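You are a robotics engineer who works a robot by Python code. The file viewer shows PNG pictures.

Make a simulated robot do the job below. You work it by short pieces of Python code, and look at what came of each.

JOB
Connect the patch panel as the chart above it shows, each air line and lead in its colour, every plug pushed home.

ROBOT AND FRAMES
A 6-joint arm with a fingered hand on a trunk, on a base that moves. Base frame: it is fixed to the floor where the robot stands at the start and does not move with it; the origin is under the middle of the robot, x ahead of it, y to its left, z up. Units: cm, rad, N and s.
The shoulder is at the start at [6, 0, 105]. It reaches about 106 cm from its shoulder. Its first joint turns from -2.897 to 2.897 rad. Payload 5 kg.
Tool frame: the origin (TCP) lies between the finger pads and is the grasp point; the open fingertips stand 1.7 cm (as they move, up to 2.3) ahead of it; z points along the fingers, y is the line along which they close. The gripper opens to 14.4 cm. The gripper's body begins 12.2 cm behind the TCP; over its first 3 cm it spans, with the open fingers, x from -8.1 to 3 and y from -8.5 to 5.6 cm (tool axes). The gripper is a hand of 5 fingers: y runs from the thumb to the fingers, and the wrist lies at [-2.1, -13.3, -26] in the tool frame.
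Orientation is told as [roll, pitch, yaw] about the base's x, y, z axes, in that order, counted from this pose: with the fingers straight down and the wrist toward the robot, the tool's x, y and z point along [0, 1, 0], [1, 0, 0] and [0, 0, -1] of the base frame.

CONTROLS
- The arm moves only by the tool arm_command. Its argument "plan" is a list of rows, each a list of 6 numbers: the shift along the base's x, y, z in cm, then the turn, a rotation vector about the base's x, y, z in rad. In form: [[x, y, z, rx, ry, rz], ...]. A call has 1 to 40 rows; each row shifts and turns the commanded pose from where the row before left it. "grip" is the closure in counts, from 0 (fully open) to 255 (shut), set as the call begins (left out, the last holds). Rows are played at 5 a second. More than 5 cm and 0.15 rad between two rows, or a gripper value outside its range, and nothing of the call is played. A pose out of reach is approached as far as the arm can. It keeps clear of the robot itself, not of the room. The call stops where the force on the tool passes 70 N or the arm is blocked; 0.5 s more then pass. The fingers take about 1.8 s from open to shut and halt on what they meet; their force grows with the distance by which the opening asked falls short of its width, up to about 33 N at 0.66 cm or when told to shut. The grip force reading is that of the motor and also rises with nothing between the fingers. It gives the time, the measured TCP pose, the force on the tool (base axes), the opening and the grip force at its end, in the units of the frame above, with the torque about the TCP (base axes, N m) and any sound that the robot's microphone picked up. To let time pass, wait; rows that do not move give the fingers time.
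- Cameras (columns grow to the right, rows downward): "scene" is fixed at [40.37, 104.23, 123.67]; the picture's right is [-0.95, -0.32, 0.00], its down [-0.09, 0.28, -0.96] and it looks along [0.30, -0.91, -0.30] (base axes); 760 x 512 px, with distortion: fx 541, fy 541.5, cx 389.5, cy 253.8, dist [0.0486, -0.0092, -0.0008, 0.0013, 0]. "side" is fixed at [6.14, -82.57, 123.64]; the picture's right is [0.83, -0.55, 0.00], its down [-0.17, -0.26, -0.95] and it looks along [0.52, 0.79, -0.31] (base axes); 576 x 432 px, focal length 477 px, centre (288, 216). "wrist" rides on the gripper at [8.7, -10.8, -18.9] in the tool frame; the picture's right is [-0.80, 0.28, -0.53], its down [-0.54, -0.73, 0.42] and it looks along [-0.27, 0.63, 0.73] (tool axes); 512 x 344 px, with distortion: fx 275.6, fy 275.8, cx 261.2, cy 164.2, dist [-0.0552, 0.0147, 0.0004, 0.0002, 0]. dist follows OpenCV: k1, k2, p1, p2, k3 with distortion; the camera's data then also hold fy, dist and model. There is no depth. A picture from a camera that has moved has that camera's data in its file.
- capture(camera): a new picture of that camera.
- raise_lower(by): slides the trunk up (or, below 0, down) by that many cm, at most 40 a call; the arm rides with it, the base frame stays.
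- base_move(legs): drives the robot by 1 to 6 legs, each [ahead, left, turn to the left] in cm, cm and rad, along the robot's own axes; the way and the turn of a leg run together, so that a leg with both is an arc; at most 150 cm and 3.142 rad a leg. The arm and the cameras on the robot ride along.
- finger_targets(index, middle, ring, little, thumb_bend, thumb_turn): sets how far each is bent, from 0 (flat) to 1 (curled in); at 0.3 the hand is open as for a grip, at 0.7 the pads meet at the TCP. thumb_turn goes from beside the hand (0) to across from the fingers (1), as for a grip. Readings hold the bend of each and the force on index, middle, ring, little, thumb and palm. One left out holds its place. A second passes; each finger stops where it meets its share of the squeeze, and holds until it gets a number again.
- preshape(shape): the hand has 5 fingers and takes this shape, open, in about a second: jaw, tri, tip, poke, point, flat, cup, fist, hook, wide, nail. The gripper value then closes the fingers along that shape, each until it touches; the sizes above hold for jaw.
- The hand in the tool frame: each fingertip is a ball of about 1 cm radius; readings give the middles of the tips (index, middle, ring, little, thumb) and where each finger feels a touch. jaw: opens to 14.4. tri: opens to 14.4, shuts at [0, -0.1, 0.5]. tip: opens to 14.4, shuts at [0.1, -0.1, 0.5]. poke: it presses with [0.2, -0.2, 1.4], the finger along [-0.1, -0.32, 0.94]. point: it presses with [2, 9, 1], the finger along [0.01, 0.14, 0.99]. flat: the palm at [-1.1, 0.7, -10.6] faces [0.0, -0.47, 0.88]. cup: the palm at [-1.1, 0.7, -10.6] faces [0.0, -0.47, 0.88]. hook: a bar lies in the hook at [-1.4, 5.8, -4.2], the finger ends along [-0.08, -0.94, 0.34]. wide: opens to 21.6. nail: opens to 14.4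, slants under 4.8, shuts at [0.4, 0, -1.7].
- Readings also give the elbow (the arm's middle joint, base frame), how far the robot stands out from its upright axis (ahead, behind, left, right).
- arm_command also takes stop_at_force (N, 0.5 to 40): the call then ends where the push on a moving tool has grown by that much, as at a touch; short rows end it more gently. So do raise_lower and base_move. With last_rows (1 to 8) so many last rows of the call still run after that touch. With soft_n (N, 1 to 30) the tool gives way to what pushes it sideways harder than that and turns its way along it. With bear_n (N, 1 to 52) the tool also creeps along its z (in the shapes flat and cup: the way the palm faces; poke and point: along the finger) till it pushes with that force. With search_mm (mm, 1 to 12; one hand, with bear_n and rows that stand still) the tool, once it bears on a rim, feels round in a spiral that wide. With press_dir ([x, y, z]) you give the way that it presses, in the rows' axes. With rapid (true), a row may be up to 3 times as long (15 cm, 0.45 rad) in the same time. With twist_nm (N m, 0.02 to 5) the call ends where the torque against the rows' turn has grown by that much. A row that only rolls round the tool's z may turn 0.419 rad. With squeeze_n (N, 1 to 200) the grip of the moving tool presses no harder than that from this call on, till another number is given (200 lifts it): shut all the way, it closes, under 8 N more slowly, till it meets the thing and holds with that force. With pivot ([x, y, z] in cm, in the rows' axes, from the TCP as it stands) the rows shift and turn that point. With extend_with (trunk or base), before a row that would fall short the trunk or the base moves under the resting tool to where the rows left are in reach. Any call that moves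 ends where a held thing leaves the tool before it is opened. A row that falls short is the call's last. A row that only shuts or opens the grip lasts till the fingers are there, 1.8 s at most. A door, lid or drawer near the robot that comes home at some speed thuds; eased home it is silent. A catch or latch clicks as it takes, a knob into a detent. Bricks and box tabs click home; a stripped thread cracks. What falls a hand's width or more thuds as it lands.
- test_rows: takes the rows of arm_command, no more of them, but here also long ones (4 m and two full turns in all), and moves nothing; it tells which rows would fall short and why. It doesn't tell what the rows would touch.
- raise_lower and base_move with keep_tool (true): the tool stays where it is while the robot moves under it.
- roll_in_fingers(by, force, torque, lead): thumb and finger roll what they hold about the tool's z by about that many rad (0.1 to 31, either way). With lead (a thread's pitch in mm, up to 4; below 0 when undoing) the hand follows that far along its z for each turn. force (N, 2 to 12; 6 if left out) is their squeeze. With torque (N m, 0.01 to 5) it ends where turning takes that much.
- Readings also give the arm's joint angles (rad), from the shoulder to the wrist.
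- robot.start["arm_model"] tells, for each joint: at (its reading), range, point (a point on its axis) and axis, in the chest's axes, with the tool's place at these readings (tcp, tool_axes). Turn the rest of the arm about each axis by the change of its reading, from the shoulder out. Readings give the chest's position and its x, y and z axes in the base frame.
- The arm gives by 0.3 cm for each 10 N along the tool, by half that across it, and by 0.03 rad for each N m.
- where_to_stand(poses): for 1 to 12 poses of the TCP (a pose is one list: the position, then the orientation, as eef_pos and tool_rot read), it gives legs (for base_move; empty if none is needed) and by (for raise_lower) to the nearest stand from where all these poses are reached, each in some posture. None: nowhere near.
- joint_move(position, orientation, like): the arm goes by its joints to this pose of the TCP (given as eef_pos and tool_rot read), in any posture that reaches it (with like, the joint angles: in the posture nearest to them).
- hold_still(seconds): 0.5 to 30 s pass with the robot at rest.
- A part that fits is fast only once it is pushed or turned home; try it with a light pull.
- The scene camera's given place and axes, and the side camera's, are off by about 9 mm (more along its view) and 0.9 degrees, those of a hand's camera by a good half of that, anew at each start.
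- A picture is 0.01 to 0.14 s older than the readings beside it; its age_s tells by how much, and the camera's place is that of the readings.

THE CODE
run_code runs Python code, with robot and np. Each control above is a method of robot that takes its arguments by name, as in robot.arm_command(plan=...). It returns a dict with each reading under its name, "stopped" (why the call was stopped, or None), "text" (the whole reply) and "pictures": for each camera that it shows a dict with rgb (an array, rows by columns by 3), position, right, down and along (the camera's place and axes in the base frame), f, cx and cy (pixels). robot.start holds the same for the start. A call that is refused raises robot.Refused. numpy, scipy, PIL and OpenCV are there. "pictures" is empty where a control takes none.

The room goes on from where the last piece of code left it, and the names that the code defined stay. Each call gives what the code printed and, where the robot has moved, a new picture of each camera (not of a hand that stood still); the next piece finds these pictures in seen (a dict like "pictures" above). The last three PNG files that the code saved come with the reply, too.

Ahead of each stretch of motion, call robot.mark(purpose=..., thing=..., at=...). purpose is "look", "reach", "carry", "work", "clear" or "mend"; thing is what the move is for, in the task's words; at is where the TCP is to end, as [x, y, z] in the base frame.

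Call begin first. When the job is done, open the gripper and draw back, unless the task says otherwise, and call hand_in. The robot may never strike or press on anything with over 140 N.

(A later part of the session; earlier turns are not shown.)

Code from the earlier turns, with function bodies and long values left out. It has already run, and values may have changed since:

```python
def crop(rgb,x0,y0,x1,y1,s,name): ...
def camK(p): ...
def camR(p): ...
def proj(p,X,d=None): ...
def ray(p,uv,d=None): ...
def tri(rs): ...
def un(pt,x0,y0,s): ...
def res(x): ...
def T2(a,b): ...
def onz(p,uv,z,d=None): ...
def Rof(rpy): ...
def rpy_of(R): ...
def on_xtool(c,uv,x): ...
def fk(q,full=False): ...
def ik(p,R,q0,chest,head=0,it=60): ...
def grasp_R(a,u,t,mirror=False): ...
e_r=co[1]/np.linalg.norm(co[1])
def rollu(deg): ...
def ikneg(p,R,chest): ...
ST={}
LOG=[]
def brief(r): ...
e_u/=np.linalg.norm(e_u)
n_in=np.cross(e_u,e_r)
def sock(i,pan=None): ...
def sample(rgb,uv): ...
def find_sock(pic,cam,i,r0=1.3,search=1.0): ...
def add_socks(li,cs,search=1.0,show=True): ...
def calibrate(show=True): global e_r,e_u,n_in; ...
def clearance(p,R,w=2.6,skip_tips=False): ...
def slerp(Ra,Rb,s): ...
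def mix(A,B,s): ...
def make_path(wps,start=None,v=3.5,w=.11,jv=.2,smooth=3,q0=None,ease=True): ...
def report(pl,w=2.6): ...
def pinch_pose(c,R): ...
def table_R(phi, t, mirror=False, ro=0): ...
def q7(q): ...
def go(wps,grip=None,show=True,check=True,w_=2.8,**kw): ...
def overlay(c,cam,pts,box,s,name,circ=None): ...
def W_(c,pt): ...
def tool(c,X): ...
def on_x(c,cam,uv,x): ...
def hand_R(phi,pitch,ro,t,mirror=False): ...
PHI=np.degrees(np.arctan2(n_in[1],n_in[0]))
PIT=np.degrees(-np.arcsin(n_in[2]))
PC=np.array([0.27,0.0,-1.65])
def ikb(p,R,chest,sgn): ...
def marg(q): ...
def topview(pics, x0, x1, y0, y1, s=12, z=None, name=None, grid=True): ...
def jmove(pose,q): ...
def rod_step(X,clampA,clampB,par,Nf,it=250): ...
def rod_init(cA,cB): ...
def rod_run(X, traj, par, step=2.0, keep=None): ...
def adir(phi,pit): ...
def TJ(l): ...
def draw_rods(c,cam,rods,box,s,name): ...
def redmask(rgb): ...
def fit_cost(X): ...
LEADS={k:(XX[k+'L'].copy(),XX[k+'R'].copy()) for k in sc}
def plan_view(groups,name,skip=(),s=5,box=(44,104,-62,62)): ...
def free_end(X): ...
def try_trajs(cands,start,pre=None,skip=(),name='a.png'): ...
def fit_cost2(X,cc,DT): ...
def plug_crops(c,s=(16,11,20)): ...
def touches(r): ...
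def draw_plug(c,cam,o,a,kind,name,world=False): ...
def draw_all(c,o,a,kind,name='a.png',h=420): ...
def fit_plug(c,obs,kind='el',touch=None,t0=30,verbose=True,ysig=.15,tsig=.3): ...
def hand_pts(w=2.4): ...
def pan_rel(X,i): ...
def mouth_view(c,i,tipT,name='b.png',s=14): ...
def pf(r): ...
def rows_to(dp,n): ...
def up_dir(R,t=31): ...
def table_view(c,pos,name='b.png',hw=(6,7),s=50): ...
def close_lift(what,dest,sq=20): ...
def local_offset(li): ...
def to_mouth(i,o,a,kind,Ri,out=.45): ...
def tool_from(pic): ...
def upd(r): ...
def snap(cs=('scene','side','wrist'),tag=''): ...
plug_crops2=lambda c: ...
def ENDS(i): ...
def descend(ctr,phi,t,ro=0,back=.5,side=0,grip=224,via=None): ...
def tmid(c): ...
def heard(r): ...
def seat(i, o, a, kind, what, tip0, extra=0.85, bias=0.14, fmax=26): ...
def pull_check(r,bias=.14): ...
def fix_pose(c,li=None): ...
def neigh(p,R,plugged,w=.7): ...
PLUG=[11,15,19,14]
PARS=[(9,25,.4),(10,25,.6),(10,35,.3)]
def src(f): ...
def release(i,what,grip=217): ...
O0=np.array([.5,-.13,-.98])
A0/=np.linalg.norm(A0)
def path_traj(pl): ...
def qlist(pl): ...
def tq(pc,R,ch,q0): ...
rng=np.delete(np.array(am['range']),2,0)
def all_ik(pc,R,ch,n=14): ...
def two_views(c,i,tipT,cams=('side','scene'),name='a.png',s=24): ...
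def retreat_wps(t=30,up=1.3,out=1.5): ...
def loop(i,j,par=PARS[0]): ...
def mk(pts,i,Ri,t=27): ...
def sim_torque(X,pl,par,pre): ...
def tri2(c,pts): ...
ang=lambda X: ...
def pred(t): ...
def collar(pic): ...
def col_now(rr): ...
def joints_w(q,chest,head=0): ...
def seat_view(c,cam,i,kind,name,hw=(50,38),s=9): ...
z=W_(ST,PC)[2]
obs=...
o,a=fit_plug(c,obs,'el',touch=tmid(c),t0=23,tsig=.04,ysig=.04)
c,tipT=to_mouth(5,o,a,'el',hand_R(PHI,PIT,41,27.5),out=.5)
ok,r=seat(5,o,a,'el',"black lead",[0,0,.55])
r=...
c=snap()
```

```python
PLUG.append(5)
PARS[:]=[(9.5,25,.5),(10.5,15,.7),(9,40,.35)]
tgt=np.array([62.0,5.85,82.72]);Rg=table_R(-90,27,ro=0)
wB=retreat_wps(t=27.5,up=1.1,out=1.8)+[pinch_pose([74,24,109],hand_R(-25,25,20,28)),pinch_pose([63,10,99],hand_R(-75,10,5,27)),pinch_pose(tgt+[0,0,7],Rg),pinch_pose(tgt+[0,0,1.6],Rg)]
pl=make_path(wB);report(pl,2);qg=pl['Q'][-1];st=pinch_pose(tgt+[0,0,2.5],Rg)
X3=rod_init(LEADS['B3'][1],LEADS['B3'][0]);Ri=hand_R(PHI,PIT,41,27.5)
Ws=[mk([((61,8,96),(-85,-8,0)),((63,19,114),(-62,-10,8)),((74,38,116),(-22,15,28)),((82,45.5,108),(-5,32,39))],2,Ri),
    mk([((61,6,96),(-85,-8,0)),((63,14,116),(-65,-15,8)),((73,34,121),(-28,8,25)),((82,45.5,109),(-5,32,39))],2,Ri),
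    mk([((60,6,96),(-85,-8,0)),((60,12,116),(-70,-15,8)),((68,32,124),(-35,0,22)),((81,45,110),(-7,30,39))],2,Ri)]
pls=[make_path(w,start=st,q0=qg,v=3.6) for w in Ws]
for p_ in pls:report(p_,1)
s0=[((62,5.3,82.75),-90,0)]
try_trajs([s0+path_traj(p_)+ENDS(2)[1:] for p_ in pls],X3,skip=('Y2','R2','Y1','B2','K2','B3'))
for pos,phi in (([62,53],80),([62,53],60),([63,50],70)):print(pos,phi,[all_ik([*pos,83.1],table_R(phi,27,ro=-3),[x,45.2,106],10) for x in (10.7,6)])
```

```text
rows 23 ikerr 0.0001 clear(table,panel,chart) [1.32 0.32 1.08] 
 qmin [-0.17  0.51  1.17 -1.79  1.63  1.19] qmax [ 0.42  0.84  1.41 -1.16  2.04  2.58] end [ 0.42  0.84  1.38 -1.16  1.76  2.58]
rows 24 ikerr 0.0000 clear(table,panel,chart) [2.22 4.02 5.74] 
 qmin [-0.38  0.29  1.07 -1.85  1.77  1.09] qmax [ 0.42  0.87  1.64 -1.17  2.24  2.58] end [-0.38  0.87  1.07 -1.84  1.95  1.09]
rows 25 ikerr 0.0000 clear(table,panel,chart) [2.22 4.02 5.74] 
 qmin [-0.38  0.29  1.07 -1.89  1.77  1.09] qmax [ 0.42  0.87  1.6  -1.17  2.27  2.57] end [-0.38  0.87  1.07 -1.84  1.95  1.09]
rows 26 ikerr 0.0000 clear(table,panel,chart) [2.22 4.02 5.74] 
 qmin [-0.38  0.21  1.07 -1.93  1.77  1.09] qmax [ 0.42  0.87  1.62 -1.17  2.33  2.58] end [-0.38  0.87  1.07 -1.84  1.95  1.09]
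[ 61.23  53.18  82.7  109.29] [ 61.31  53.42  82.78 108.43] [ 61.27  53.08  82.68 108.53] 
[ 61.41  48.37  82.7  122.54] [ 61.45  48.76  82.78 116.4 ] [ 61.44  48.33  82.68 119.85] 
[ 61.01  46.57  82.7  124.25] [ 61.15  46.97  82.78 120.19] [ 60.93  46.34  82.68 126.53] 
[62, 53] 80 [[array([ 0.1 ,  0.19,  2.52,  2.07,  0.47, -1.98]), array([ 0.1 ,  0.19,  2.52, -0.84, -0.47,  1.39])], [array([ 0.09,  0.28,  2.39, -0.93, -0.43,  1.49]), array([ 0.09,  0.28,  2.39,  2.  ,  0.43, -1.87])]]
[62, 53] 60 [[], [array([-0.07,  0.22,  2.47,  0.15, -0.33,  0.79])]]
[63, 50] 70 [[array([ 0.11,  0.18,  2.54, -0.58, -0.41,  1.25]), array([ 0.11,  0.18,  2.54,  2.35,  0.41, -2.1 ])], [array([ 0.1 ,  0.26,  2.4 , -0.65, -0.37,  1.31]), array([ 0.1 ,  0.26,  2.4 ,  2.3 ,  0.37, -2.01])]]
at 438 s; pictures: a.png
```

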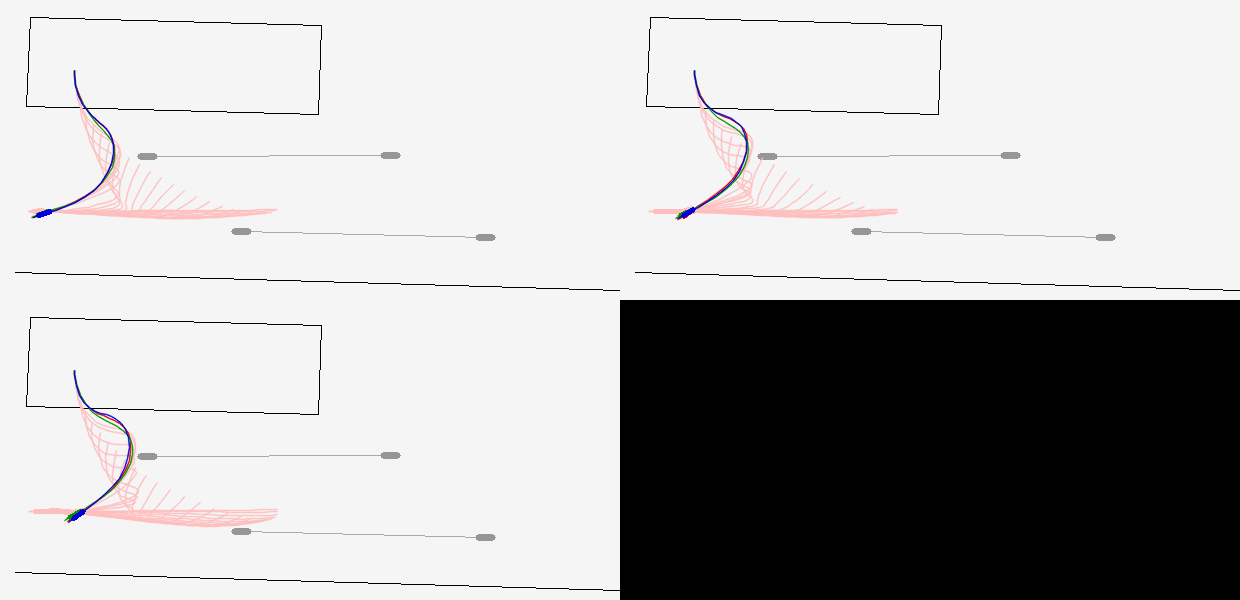

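```python
tL=np.array([61.3,52.6,82.72]);RL=table_R(110,27,ro=-1)
stp=pinch_pose(sock(2)-7*n_in,Ri)
for ro_m in (-20,-30):
    w_=[pinch_pose([76,50,106],hand_R(22,35,-5,28)),pinch_pose([68,52,101],hand_R(60,32,ro_m,30)),pinch_pose([63,52.5,94],hand_R(100,15,ro_m*.7,30)),pinch_pose(tL+[0,0,6],RL),pinch_pose(tL+[0,0,1.6],RL)]
    p_=make_path(w_,start=stp,q0=pls[0]['Q'][-1]);report(p_,2)
r=upd(robot.arm_command(plan=rows_to(-n_in*.13,1)+[[0]*6]*2));print('pull',pf(r),heard(r))
if pf(r)[2]<-1.5:
    r=release(5,"black lead",221)
    wB=retreat_wps(t=27.5,up=1.1,out=1.8)+wB[2:]
    robot.mark(purpose="reach",thing="blue air line",at=[float(x) for x in pinch_pose(tgt+[0,0,.4],Rg)[0]])
    r=go(wB,w_=2)
    c=snap();table_view(c,tgt)
```

```text
rows 26 ikerr 0.0000 clear(table,panel,chart) [1.29 5.82 7.11] 
 qmin [-0.39  0.    1.14 -1.84  0.64 -1.85] qmax [0.25 0.81 2.32 1.18 1.96 1.12] end [ 0.25  0.3   2.32  1.18  0.81 -1.85]
rows 27 ikerr 0.0000 clear(table,panel,chart) [1.29 5.82 7.11] 
 qmin [-0.39  0.07  1.14 -1.84  0.72 -1.85] qmax [0.25 0.81 2.32 1.18 1.96 1.12] end [ 0.25  0.3   2.32  1.18  0.81 -1.85]
pull [-0.35  1.52 -7.05] []
open 2.02 [0.0, 0.0, 0.0, 0.0, 0.0, 0.1] [-0.2, -1.1, -0.8]
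rows 23 ikerr 0.0001 clear(table,panel,chart) [1.32 0.36 1.09] 
 qmin [-0.17  0.51  1.17 -1.79  1.63  1.19] qmax [ 0.42  0.84  1.41 -1.16  2.04  2.58] end [ 0.42  0.84  1.38 -1.16  1.76  2.58]
test: every row is in reach
fingertips at the last pose, as now bent (base frame): [[59.8, 5.6, 84.4], [62.4, 9.4, 88.4], [62.7, 12.2, 88.5], [62.9, 13.9, 88.5], [63.9, 5.8, 84.6]]
t 446.4 p [61.82, 5.3, 82.9] rot [0.471, 0.002, 3.139] F [-0.3, 0.0, 0.2] w 2.02 ff [0.0, 0.1, 0.1, 0.0, 0.1, 0.0] stop None
   > joints allow a turn about the tool's z of: [0.698, -2.618]
   miss [-0.13 -0.15  0.12] [ 0.17 -0.12 -0.15] q [ 0.42  0.84  1.38 -1.16  1.76  2.58]
at 446 s; pictures: scene, wrist, side, b.png
```

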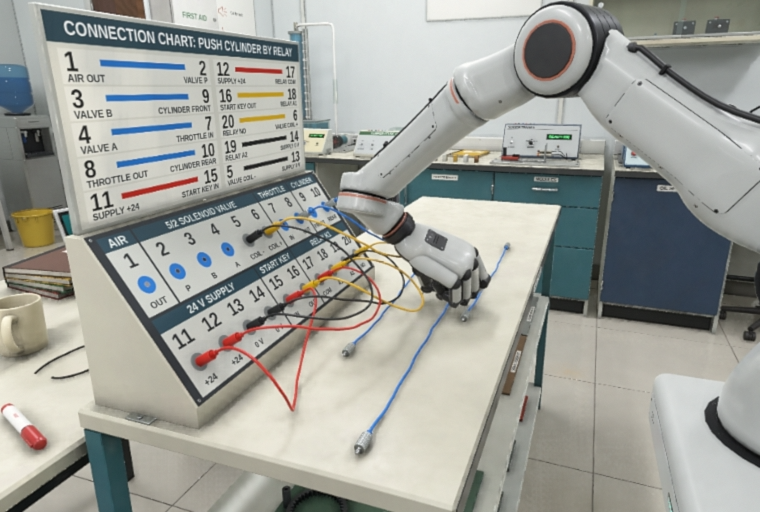

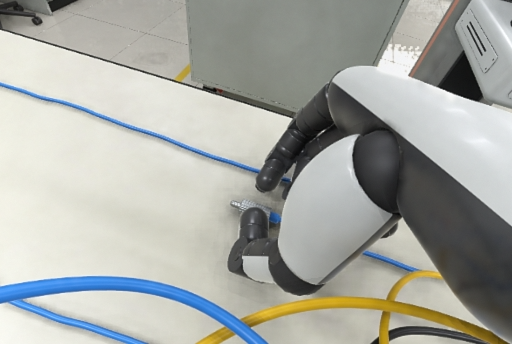

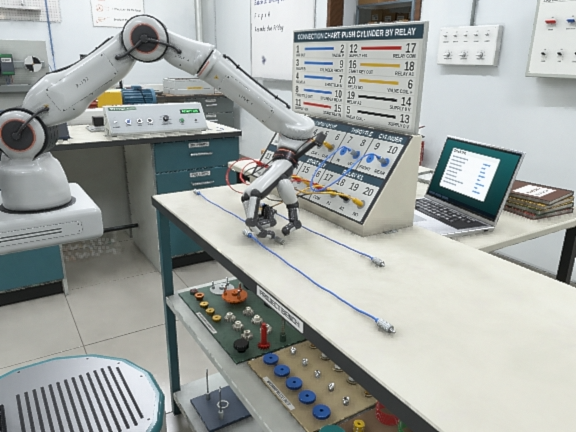

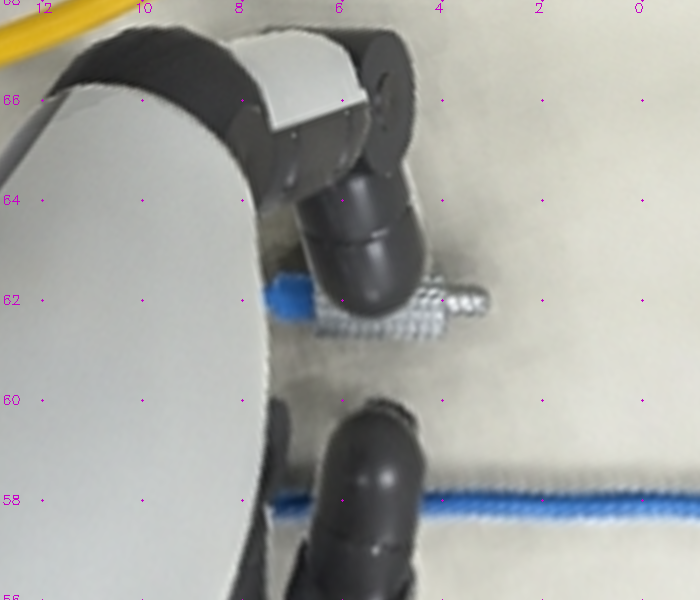

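```python
ST['p'][2]-=.07
r=descend([62.06,5.26],-90.7,27,ro=0,back=.6,grip=None)
z=W_(ST,PC)[2];ok=False
if z<83.35:
    ok=close_lift("blue air line",sock(2));print(ok)
if ok:
    W1=mk([((60.5,7.5,96),(-85,-8,0)),((62.5,18.5,114),(-62,-10,8)),((74,38,116),(-22,15,28)),((82,45.5,108),(-5,32,39))],2,Ri)
    r=go(W1,v=3.4,w_=1)
    c=snap();add_socks(len(LOG)-1,['wrist']);fix_pose(c);plug_crops(c)
```

```text
down [-0.08  0.09  0.1 ] [-0.8, -0.3, 0.3] [0.0, 0.0, 0.0, 0.1, 0.0, 0.0] None
bear [62.08  5.82 83.11] [0.4, -0.6, 1.2] [1.3, 0.1, 0.3, 0.0, 0.2, 0.0] [[-0.34, 1.27, -0.6], None, None, None, None]
shut 0.84 [6.4, 0.0, 0.1, 0.1, 7.2, 0.0] [[0.2, 0.55, -1.41], None, None, None, [0.2, -0.92, -1.47]] [62.14  6.05 83.08]
lift 0.6 [6.4, 0.1, 0.0, 0.1, 6.6, 0.0] [[0.31, 0.52, -1.34], None, None, None, [0.35, -0.74, -1.3]] None
True
rows 25 ikerr 0.0001 clear(table,panel,chart) [2.11 4.02 5.74] 
 qmin [-0.38  0.28  1.06 -1.86  1.79  1.09] qmax [ 0.42  0.88  1.65 -1.17  2.24  2.58] end [-0.38  0.88  1.06 -1.84  1.96  1.09]
test: every row is in reach
fingertips at the last pose, as now bent (base frame): [[88.2, 46.2, 102.1], [86.1, 50.8, 107.1], [83.8, 50.9, 108.3], [82.2, 51.0, 109.2], [87.0, 48.3, 100.9]]
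t 457.8 p [87.23, 46.15, 100.25] rot [-0.268, -0.567, -1.127] F [0.0, 0.6, -1.1] w 0.49 ff [8.9, 0.0, 0.0, 0.0, 8.9, 0.1] stop None
   > touch: [[0.34, 0.5, -1.3], -, -, -, [0.28, -0.74, -1.21]]
   > joints allow a turn about the tool's z of: [0.524, -2.618]
   miss [-0.11  0.03 -0.15] [ 0.05 -0.16  0.43] q [-0.38  0.85  1.09 -1.83  1.94  1.11]
103 wrist 1:(-0.31,0.07,r1.24) 2:(-0.40,0.07,r1.24)
pose fix [0.05 0.03 0.11] [ 0.01 -0.   -0.  ] cost 0.7 n 2
{'scene': (171, 235, 16), 'wrist': (204, 164, 11), 'side': (259, 115, 20)}
at 458 s; pictures: scene, wrist, side, a.png, b.png, c.png
```

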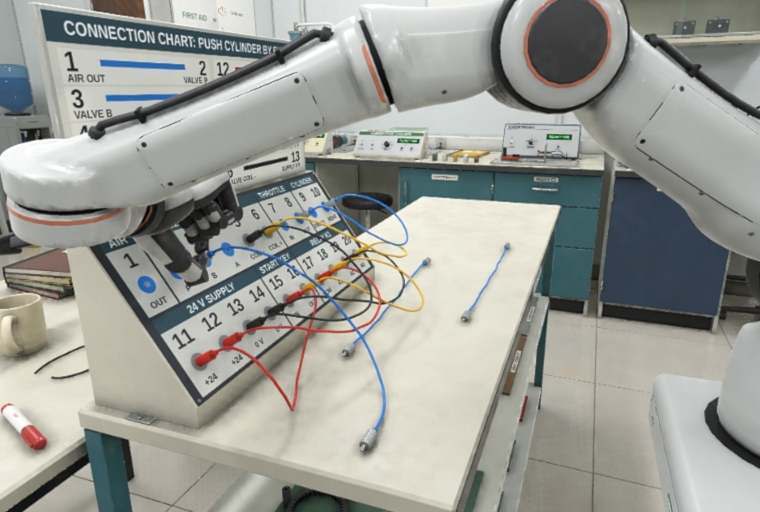

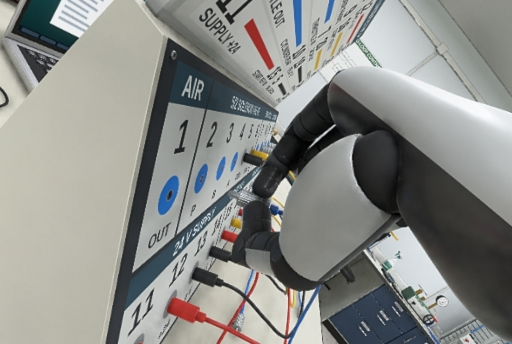

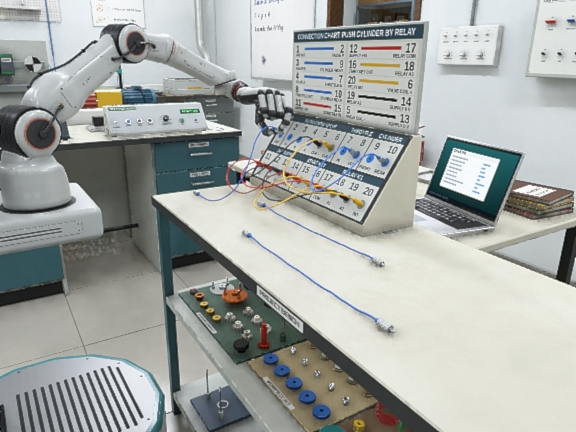

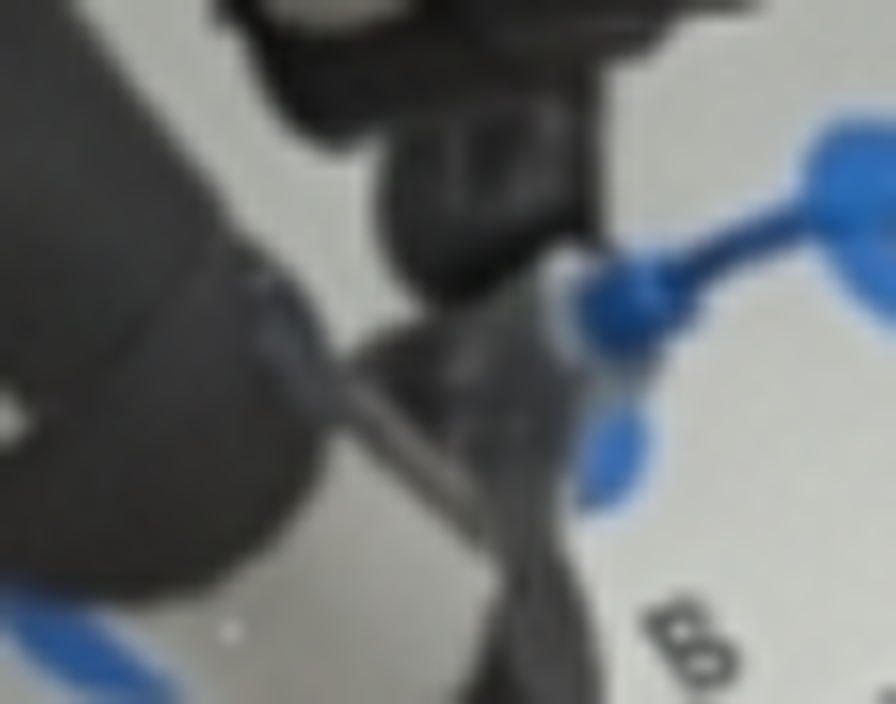

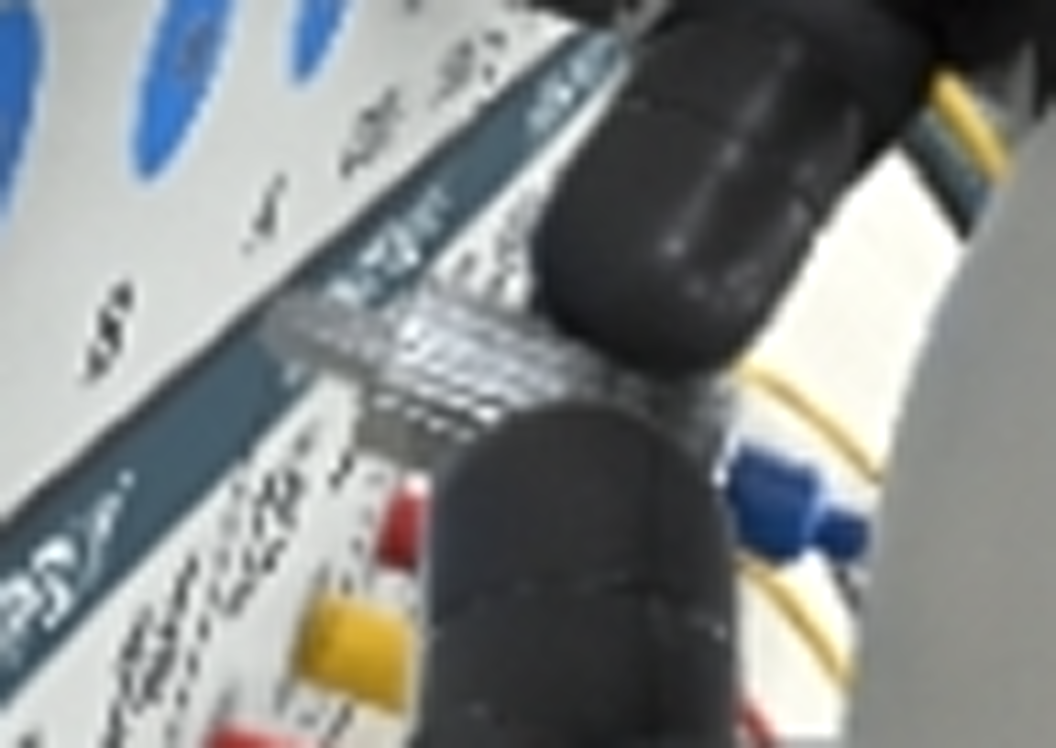

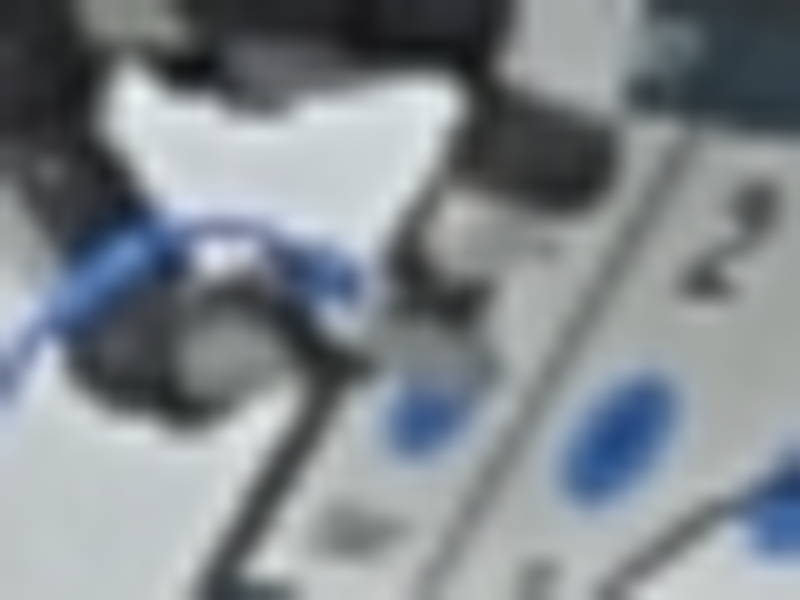

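```python
obs=[('wrist','tip',(257,320),.5),('wrist','front',(386,367),.6),('wrist','rear',(712,482),.8),('wrist','rel',(803,518),.8),('wrist','r',(445,286),.5),('wrist','r',(378,455),.4),('wrist','r',(722,390),.5),
('scene','ax',(630,310),.5),('scene','ax',(700,272),.7),('scene','r',(555,246),.6),('scene','r',(645,398),.7),('side','ax',(335,277),.6),('side','ax',(295,255),.8)]
o,a=fit_plug(c,obs,'air',touch=tmid(c),t0=22.5,tsig=.05,ysig=.05);draw_all(c,o,a,'air')
c,tipT=to_mouth(2,o,a,'air',hand_R(PHI,PIT,41,27.3),out=.5);print(ST['r']['finger forces'])
```

```text
centre [ 0.65 -0.1  -0.83] t 21.9 yaw -0.7 tip [ 2.71 -0.12  0.  ] sd [0.03 0.05 0.08 2.24 1.53] cost 3.9
home clearance (array([15.11,  0.83,  2.87]), (np.int64(12), np.int64(2), np.int64(6))) misalign 5.3
tip [-0.1   0.06  0.42] None [0.0, -0.4, -0.1]
(201, 166, 12)
[9.0, 0.0, 0.0, 0.0, 9.0, 0.1]
at 459 s; pictures: scene, wrist, side, a.png, b.png
```

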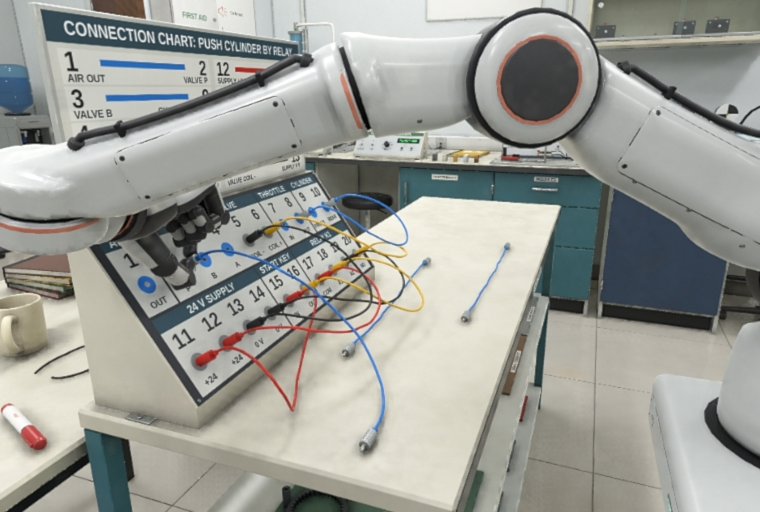

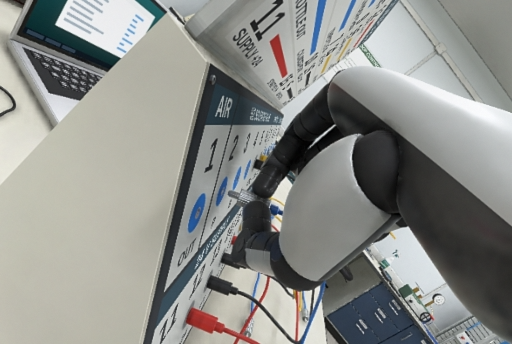

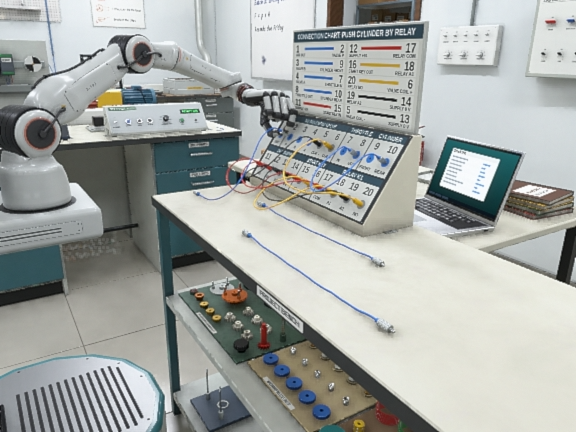

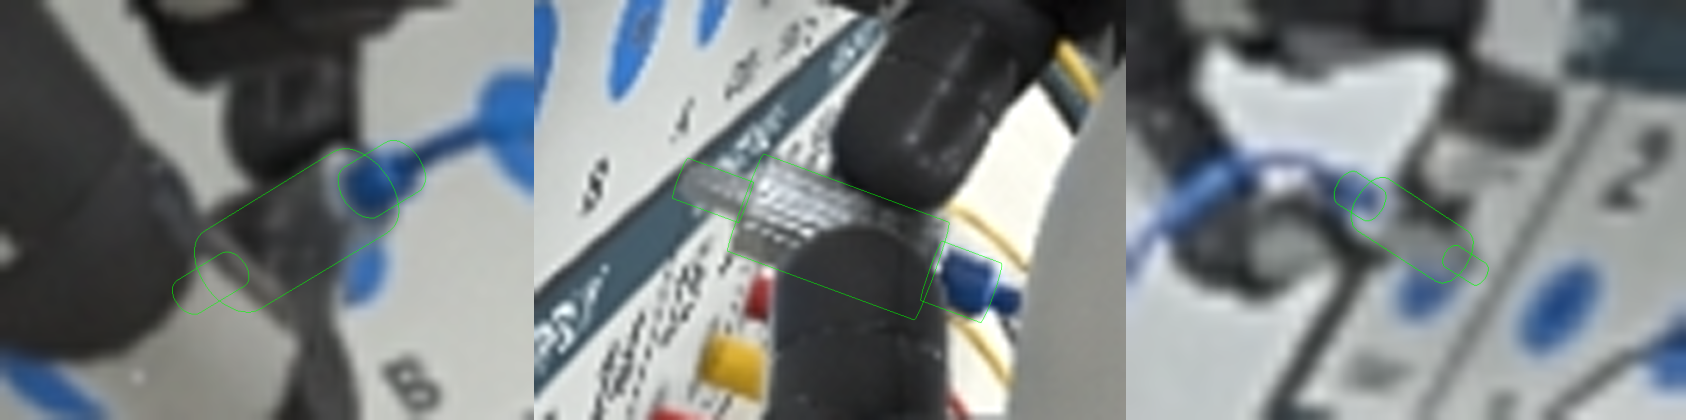

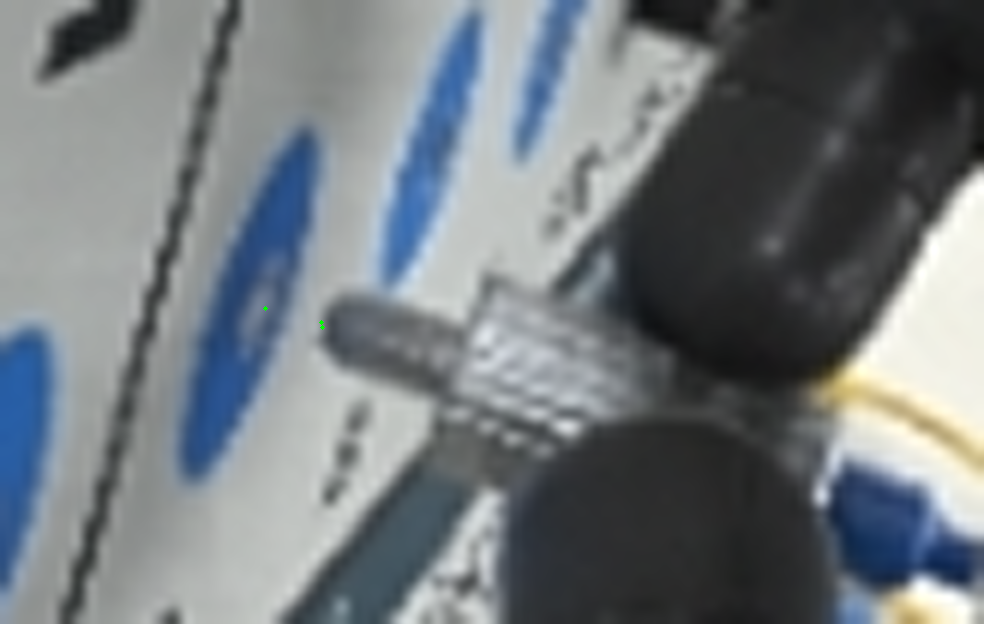

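```python
ok,r=seat(2,o,a,'air',"blue air line",[0,.03,.52],extra=.8)
if ok:r=pull_check(r)
print(r['finger forces'],r['width'])
c=snap();mouth_view(c,2,tipT,s=12)
topview([(c['scene'],'scene')],52,72,40,62,s=36,z=82.72,name='a.png');
```

```text
entered: tip [-0.02  0.12 -0.29] F [-1.25 -1.47  1.57] None
t 463.2 p [90.59, 46.38, 98.64] rot [-0.264, -0.568, -1.138] F [-15.0, -1.2, 8.3] w 0.35 ff [31.9, 0.0, 0.0, 0.0, 30.0, 0.0] stop None
   > mean force: [-15.6, -1.35, 8.35]
   > touch: [[0.29, 0.58, -0.86], -, -, -, [0.21, -0.7, -1.03]]
   > joints allow a turn about the tool's z of: [0.175, -2.443]
   > heard: snap
centre [-0.12 -0.11  0.94] F [ 1.74 -2.09 17.54]
pull [-0.91  1.53 -1.36] []
[30.0, 0.0, 0.0, 0.1, 28.7, 0.0] 0.33
(201, 166, 12)
at 465 s; pictures: scene, wrist, side, b.png, a.png
```

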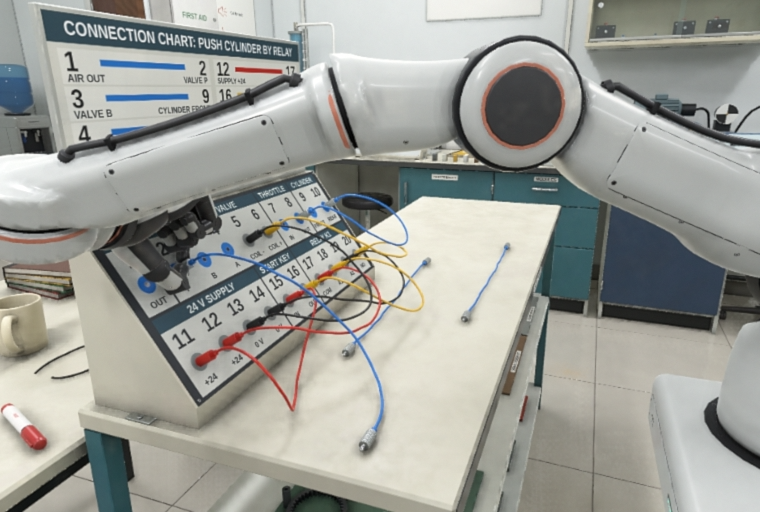

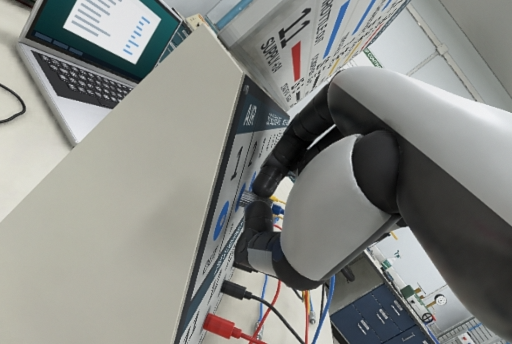

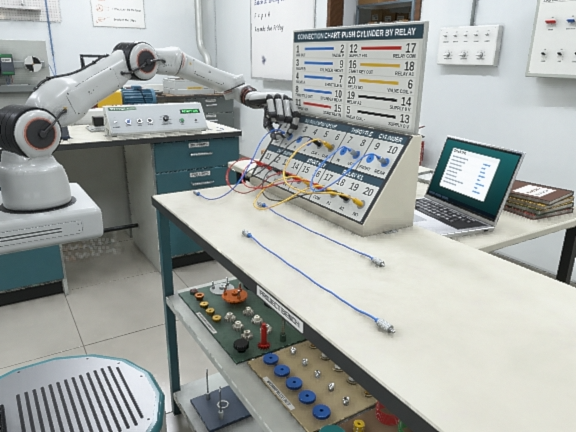

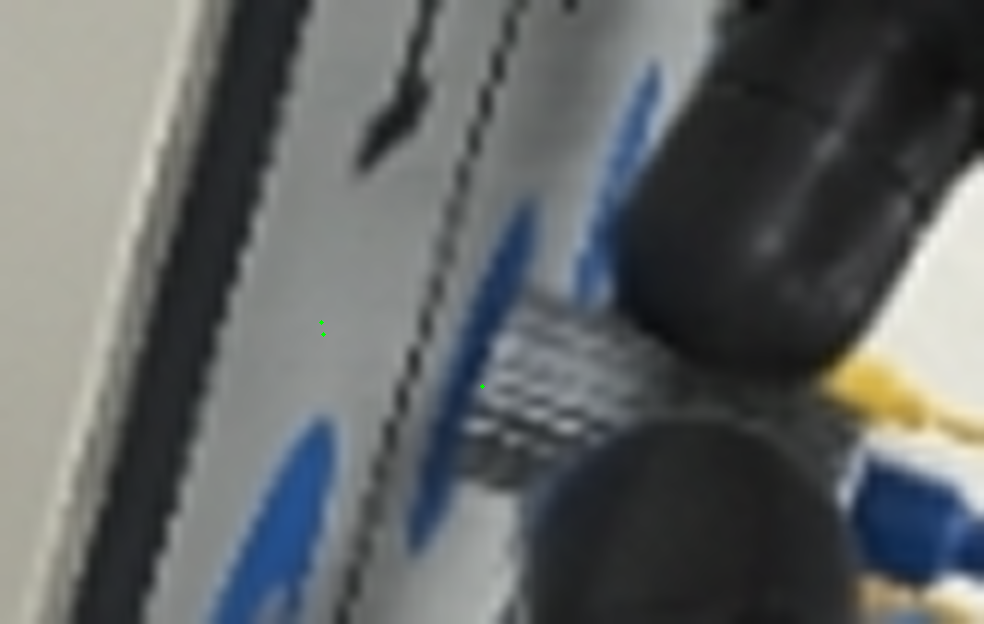

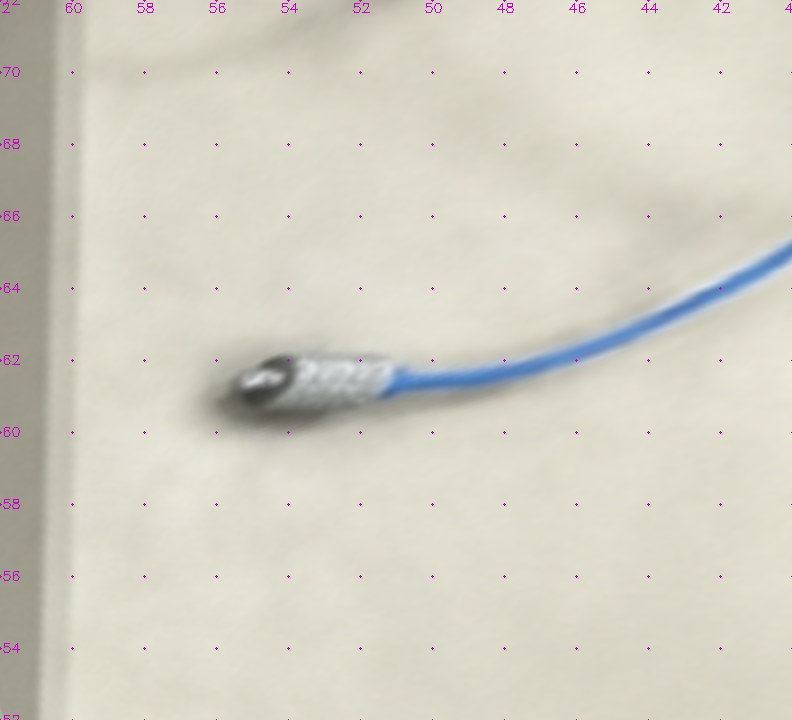

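```python
if 2 not in PLUG: PLUG.append(2)
print(PLUG)
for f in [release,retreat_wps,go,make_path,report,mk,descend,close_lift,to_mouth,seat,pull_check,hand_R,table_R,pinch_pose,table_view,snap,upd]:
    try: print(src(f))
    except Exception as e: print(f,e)
```

```text
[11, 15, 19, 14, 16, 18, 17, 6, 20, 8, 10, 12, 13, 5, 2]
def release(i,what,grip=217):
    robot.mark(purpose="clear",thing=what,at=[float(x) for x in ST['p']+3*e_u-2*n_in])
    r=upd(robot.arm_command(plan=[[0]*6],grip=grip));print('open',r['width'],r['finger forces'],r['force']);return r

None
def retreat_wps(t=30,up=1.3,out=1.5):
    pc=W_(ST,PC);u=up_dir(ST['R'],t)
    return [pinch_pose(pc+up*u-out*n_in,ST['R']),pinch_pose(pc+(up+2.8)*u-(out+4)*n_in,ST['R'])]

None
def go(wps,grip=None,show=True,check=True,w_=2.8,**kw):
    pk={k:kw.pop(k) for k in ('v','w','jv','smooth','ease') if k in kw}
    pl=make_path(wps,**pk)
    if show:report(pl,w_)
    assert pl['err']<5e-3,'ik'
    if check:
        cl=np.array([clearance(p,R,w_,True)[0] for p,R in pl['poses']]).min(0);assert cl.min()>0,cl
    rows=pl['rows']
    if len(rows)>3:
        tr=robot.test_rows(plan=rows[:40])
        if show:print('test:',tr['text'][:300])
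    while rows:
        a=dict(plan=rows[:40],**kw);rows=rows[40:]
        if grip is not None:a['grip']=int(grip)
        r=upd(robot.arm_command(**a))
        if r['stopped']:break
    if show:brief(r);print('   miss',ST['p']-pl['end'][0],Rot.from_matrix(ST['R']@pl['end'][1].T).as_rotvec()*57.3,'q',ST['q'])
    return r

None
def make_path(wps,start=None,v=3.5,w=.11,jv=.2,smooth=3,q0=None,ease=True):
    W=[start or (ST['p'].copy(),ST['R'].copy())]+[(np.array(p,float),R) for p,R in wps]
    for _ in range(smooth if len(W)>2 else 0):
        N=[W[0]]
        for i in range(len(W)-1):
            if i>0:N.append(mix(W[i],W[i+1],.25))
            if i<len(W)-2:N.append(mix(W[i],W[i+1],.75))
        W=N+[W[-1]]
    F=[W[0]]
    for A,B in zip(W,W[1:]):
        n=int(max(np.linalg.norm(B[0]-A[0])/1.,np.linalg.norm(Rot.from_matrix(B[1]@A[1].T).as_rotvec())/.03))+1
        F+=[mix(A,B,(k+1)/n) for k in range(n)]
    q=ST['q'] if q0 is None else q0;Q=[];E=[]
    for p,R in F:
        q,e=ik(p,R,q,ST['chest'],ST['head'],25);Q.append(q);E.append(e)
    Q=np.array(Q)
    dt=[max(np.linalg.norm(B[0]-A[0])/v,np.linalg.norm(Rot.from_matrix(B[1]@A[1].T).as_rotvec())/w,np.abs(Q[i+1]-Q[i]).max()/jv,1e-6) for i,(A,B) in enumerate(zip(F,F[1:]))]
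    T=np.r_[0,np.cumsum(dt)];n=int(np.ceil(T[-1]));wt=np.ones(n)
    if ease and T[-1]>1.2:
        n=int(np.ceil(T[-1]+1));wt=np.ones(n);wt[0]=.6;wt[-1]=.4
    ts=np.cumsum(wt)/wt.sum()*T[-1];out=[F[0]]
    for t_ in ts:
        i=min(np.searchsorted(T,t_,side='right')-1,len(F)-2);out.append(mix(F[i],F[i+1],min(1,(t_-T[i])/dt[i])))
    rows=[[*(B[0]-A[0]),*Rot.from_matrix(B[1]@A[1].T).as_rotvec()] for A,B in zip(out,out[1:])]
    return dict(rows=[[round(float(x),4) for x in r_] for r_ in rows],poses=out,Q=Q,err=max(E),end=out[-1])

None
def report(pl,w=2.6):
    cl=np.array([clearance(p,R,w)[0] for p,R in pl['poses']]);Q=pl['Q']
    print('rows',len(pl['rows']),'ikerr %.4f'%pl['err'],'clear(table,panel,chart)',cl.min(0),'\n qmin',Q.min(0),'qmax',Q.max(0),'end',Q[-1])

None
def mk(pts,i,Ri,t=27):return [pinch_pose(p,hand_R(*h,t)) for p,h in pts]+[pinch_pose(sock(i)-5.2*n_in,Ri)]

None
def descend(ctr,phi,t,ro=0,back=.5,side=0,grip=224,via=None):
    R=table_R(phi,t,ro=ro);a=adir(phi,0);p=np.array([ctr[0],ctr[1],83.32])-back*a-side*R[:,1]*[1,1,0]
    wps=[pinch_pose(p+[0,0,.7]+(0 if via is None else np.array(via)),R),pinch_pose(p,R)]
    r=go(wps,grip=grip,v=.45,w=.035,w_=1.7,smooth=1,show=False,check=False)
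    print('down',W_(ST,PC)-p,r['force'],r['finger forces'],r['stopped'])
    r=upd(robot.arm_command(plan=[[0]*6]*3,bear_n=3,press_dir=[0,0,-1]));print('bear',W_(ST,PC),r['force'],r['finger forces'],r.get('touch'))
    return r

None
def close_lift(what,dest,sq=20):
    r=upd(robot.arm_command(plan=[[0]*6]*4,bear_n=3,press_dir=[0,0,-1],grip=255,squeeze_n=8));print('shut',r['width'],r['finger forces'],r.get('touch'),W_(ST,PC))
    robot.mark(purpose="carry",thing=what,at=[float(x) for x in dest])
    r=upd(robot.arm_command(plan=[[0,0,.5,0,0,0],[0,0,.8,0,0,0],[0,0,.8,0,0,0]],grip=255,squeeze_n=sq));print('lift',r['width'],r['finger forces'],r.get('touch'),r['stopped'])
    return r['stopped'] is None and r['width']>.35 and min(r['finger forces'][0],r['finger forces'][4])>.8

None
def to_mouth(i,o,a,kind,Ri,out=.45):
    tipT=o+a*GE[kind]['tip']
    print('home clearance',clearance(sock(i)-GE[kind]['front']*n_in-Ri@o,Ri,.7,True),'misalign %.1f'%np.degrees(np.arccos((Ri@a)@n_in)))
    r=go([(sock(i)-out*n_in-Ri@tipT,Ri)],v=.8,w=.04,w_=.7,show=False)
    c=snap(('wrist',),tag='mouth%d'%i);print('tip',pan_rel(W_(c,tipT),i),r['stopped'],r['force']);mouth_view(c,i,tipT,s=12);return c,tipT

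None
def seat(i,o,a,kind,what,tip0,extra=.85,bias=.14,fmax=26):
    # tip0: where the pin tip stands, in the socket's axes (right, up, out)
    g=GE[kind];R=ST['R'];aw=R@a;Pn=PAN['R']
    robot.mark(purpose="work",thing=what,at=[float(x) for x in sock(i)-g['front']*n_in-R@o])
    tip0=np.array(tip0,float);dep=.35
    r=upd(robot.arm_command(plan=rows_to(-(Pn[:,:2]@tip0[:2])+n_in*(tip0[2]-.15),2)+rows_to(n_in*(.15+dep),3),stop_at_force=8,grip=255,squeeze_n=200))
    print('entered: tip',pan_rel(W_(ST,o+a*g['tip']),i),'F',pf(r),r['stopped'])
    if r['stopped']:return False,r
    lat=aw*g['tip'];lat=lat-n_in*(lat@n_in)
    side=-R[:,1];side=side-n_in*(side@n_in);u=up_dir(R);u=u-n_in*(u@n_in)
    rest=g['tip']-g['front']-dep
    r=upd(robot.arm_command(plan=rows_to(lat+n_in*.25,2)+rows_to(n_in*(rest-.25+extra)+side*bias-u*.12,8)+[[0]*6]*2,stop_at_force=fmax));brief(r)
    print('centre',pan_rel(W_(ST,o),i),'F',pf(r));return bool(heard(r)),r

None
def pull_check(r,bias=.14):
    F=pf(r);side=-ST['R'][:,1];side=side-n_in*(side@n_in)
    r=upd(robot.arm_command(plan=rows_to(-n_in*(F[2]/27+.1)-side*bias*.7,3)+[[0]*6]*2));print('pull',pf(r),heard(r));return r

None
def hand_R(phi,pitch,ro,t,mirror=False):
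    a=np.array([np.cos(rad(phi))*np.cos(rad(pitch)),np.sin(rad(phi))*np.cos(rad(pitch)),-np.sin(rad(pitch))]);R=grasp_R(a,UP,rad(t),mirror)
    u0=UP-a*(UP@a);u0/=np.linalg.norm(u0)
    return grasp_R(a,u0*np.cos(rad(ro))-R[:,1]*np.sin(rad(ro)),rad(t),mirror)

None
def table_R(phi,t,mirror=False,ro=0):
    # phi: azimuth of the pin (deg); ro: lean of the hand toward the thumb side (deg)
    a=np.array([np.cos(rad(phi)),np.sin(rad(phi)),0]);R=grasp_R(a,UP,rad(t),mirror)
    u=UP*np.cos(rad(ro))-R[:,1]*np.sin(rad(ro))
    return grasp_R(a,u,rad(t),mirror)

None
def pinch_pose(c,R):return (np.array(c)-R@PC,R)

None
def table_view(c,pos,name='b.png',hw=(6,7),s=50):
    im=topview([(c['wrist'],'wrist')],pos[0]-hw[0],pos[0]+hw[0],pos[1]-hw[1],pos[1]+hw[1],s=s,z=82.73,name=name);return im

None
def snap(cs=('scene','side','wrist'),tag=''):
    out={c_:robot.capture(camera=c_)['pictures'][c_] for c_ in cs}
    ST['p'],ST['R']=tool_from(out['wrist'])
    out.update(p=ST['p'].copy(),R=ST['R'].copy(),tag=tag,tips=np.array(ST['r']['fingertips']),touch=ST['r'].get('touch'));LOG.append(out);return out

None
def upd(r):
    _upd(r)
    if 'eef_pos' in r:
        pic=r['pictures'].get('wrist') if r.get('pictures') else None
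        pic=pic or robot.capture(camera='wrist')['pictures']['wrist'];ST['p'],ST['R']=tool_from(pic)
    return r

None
at 465 s; pictures: none, as the robot has not moved
```

```python
c=snap()
from PIL import Image
Image.fromarray(c['scene']['rgb']).resize((1520,1024),Image.LANCZOS).save('a.png')
Image.fromarray(c['side']['rgb']).resize((1440,1080),Image.LANCZOS).save('b.png')
Image.fromarray(c['wrist']['rgb']).resize((1024,688),Image.LANCZOS).save('c.png')
print(ST['p'],ST['q'],ST['chest'],ST['head'],rng)
for i in range(1,21):print(i,sock(i))
print(PHI,PIT,PC,n_in,e_r,e_u)
print(LEADS, PARS, O0,A0)
```

```text
[90.5  46.3  98.77] [-0.37  1.    0.87 -1.86  1.98  1.02] [ 10.89  45.27 106.05] -0.0014999988750015187 [[-2.86  2.86]
 [-1.47  2.06]
 [ 0.03  2.57]
 [-2.86  2.86]
 [-2.86  2.86]
 [-3.    3.  ]]
1 [92.09 52.57 98.63]
2 [91.95 46.97 98.63]
3 [91.81 41.38 98.63]
4 [91.68 35.79 98.63]
5 [91.54 30.2  98.63]
6 [91.4  24.61 98.63]
7 [91.26 19.02 98.63]
8 [91.12 13.43 98.63]
9 [90.98  7.84 98.63]
10 [90.85  2.25 98.63]
11 [85.18 52.74 88.76]
12 [85.04 47.15 88.76]
13 [84.9  41.56 88.76]
14 [84.76 35.97 88.76]
15 [84.62 30.37 88.76]
16 [84.48 24.78 88.76]
17 [84.35 19.19 88.76]
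18 [84.21 13.6  88.76]
19 [84.07  8.01 88.76]
20 [83.93  2.42 88.76]
-1.48479778945643 35.13240450983633 [ 0.27  0.   -1.65] [ 0.82 -0.02 -0.57] [-0.02 -1.    0.  ] [ 0.57 -0.01  0.82]
{'B1': (array([72.75, 32.52, 82.67]), array([ 72.9 , -16.09,  82.67])), 'B2': (array([69.39, 12.8 , 82.67]), array([ 68.14, -35.71,  82.67])), 'Y1': (array([66.06,  3.03, 82.67]), array([ 65.02, -45.43,  82.67])), 'Y2': (array([61.77, -4.58, 82.67]), array([ 60.61, -53.08,  82.67])), 'B3': (array([61.72, 54.01, 82.67]), array([61.93,  5.36, 82.67])), 'B4': (array([57.67, 13.65, 82.67]), array([ 56.49, -35.17,  82.67])), 'R2': (array([55.71, 31.94, 82.67]), array([ 54.44, -16.43,  82.67])), 'K2': (array([50.69, -0.05, 82.67]), array([ 50.16, -48.52,  82.67]))} [(9.5, 25, 0.5), (10.5, 15, 0.7), (9, 40, 0.35)] [ 0.5  -0.13 -0.98] [ 0.91 -0.03  0.42]
at 465 s; pictures: a.png, b.png, c.png
```

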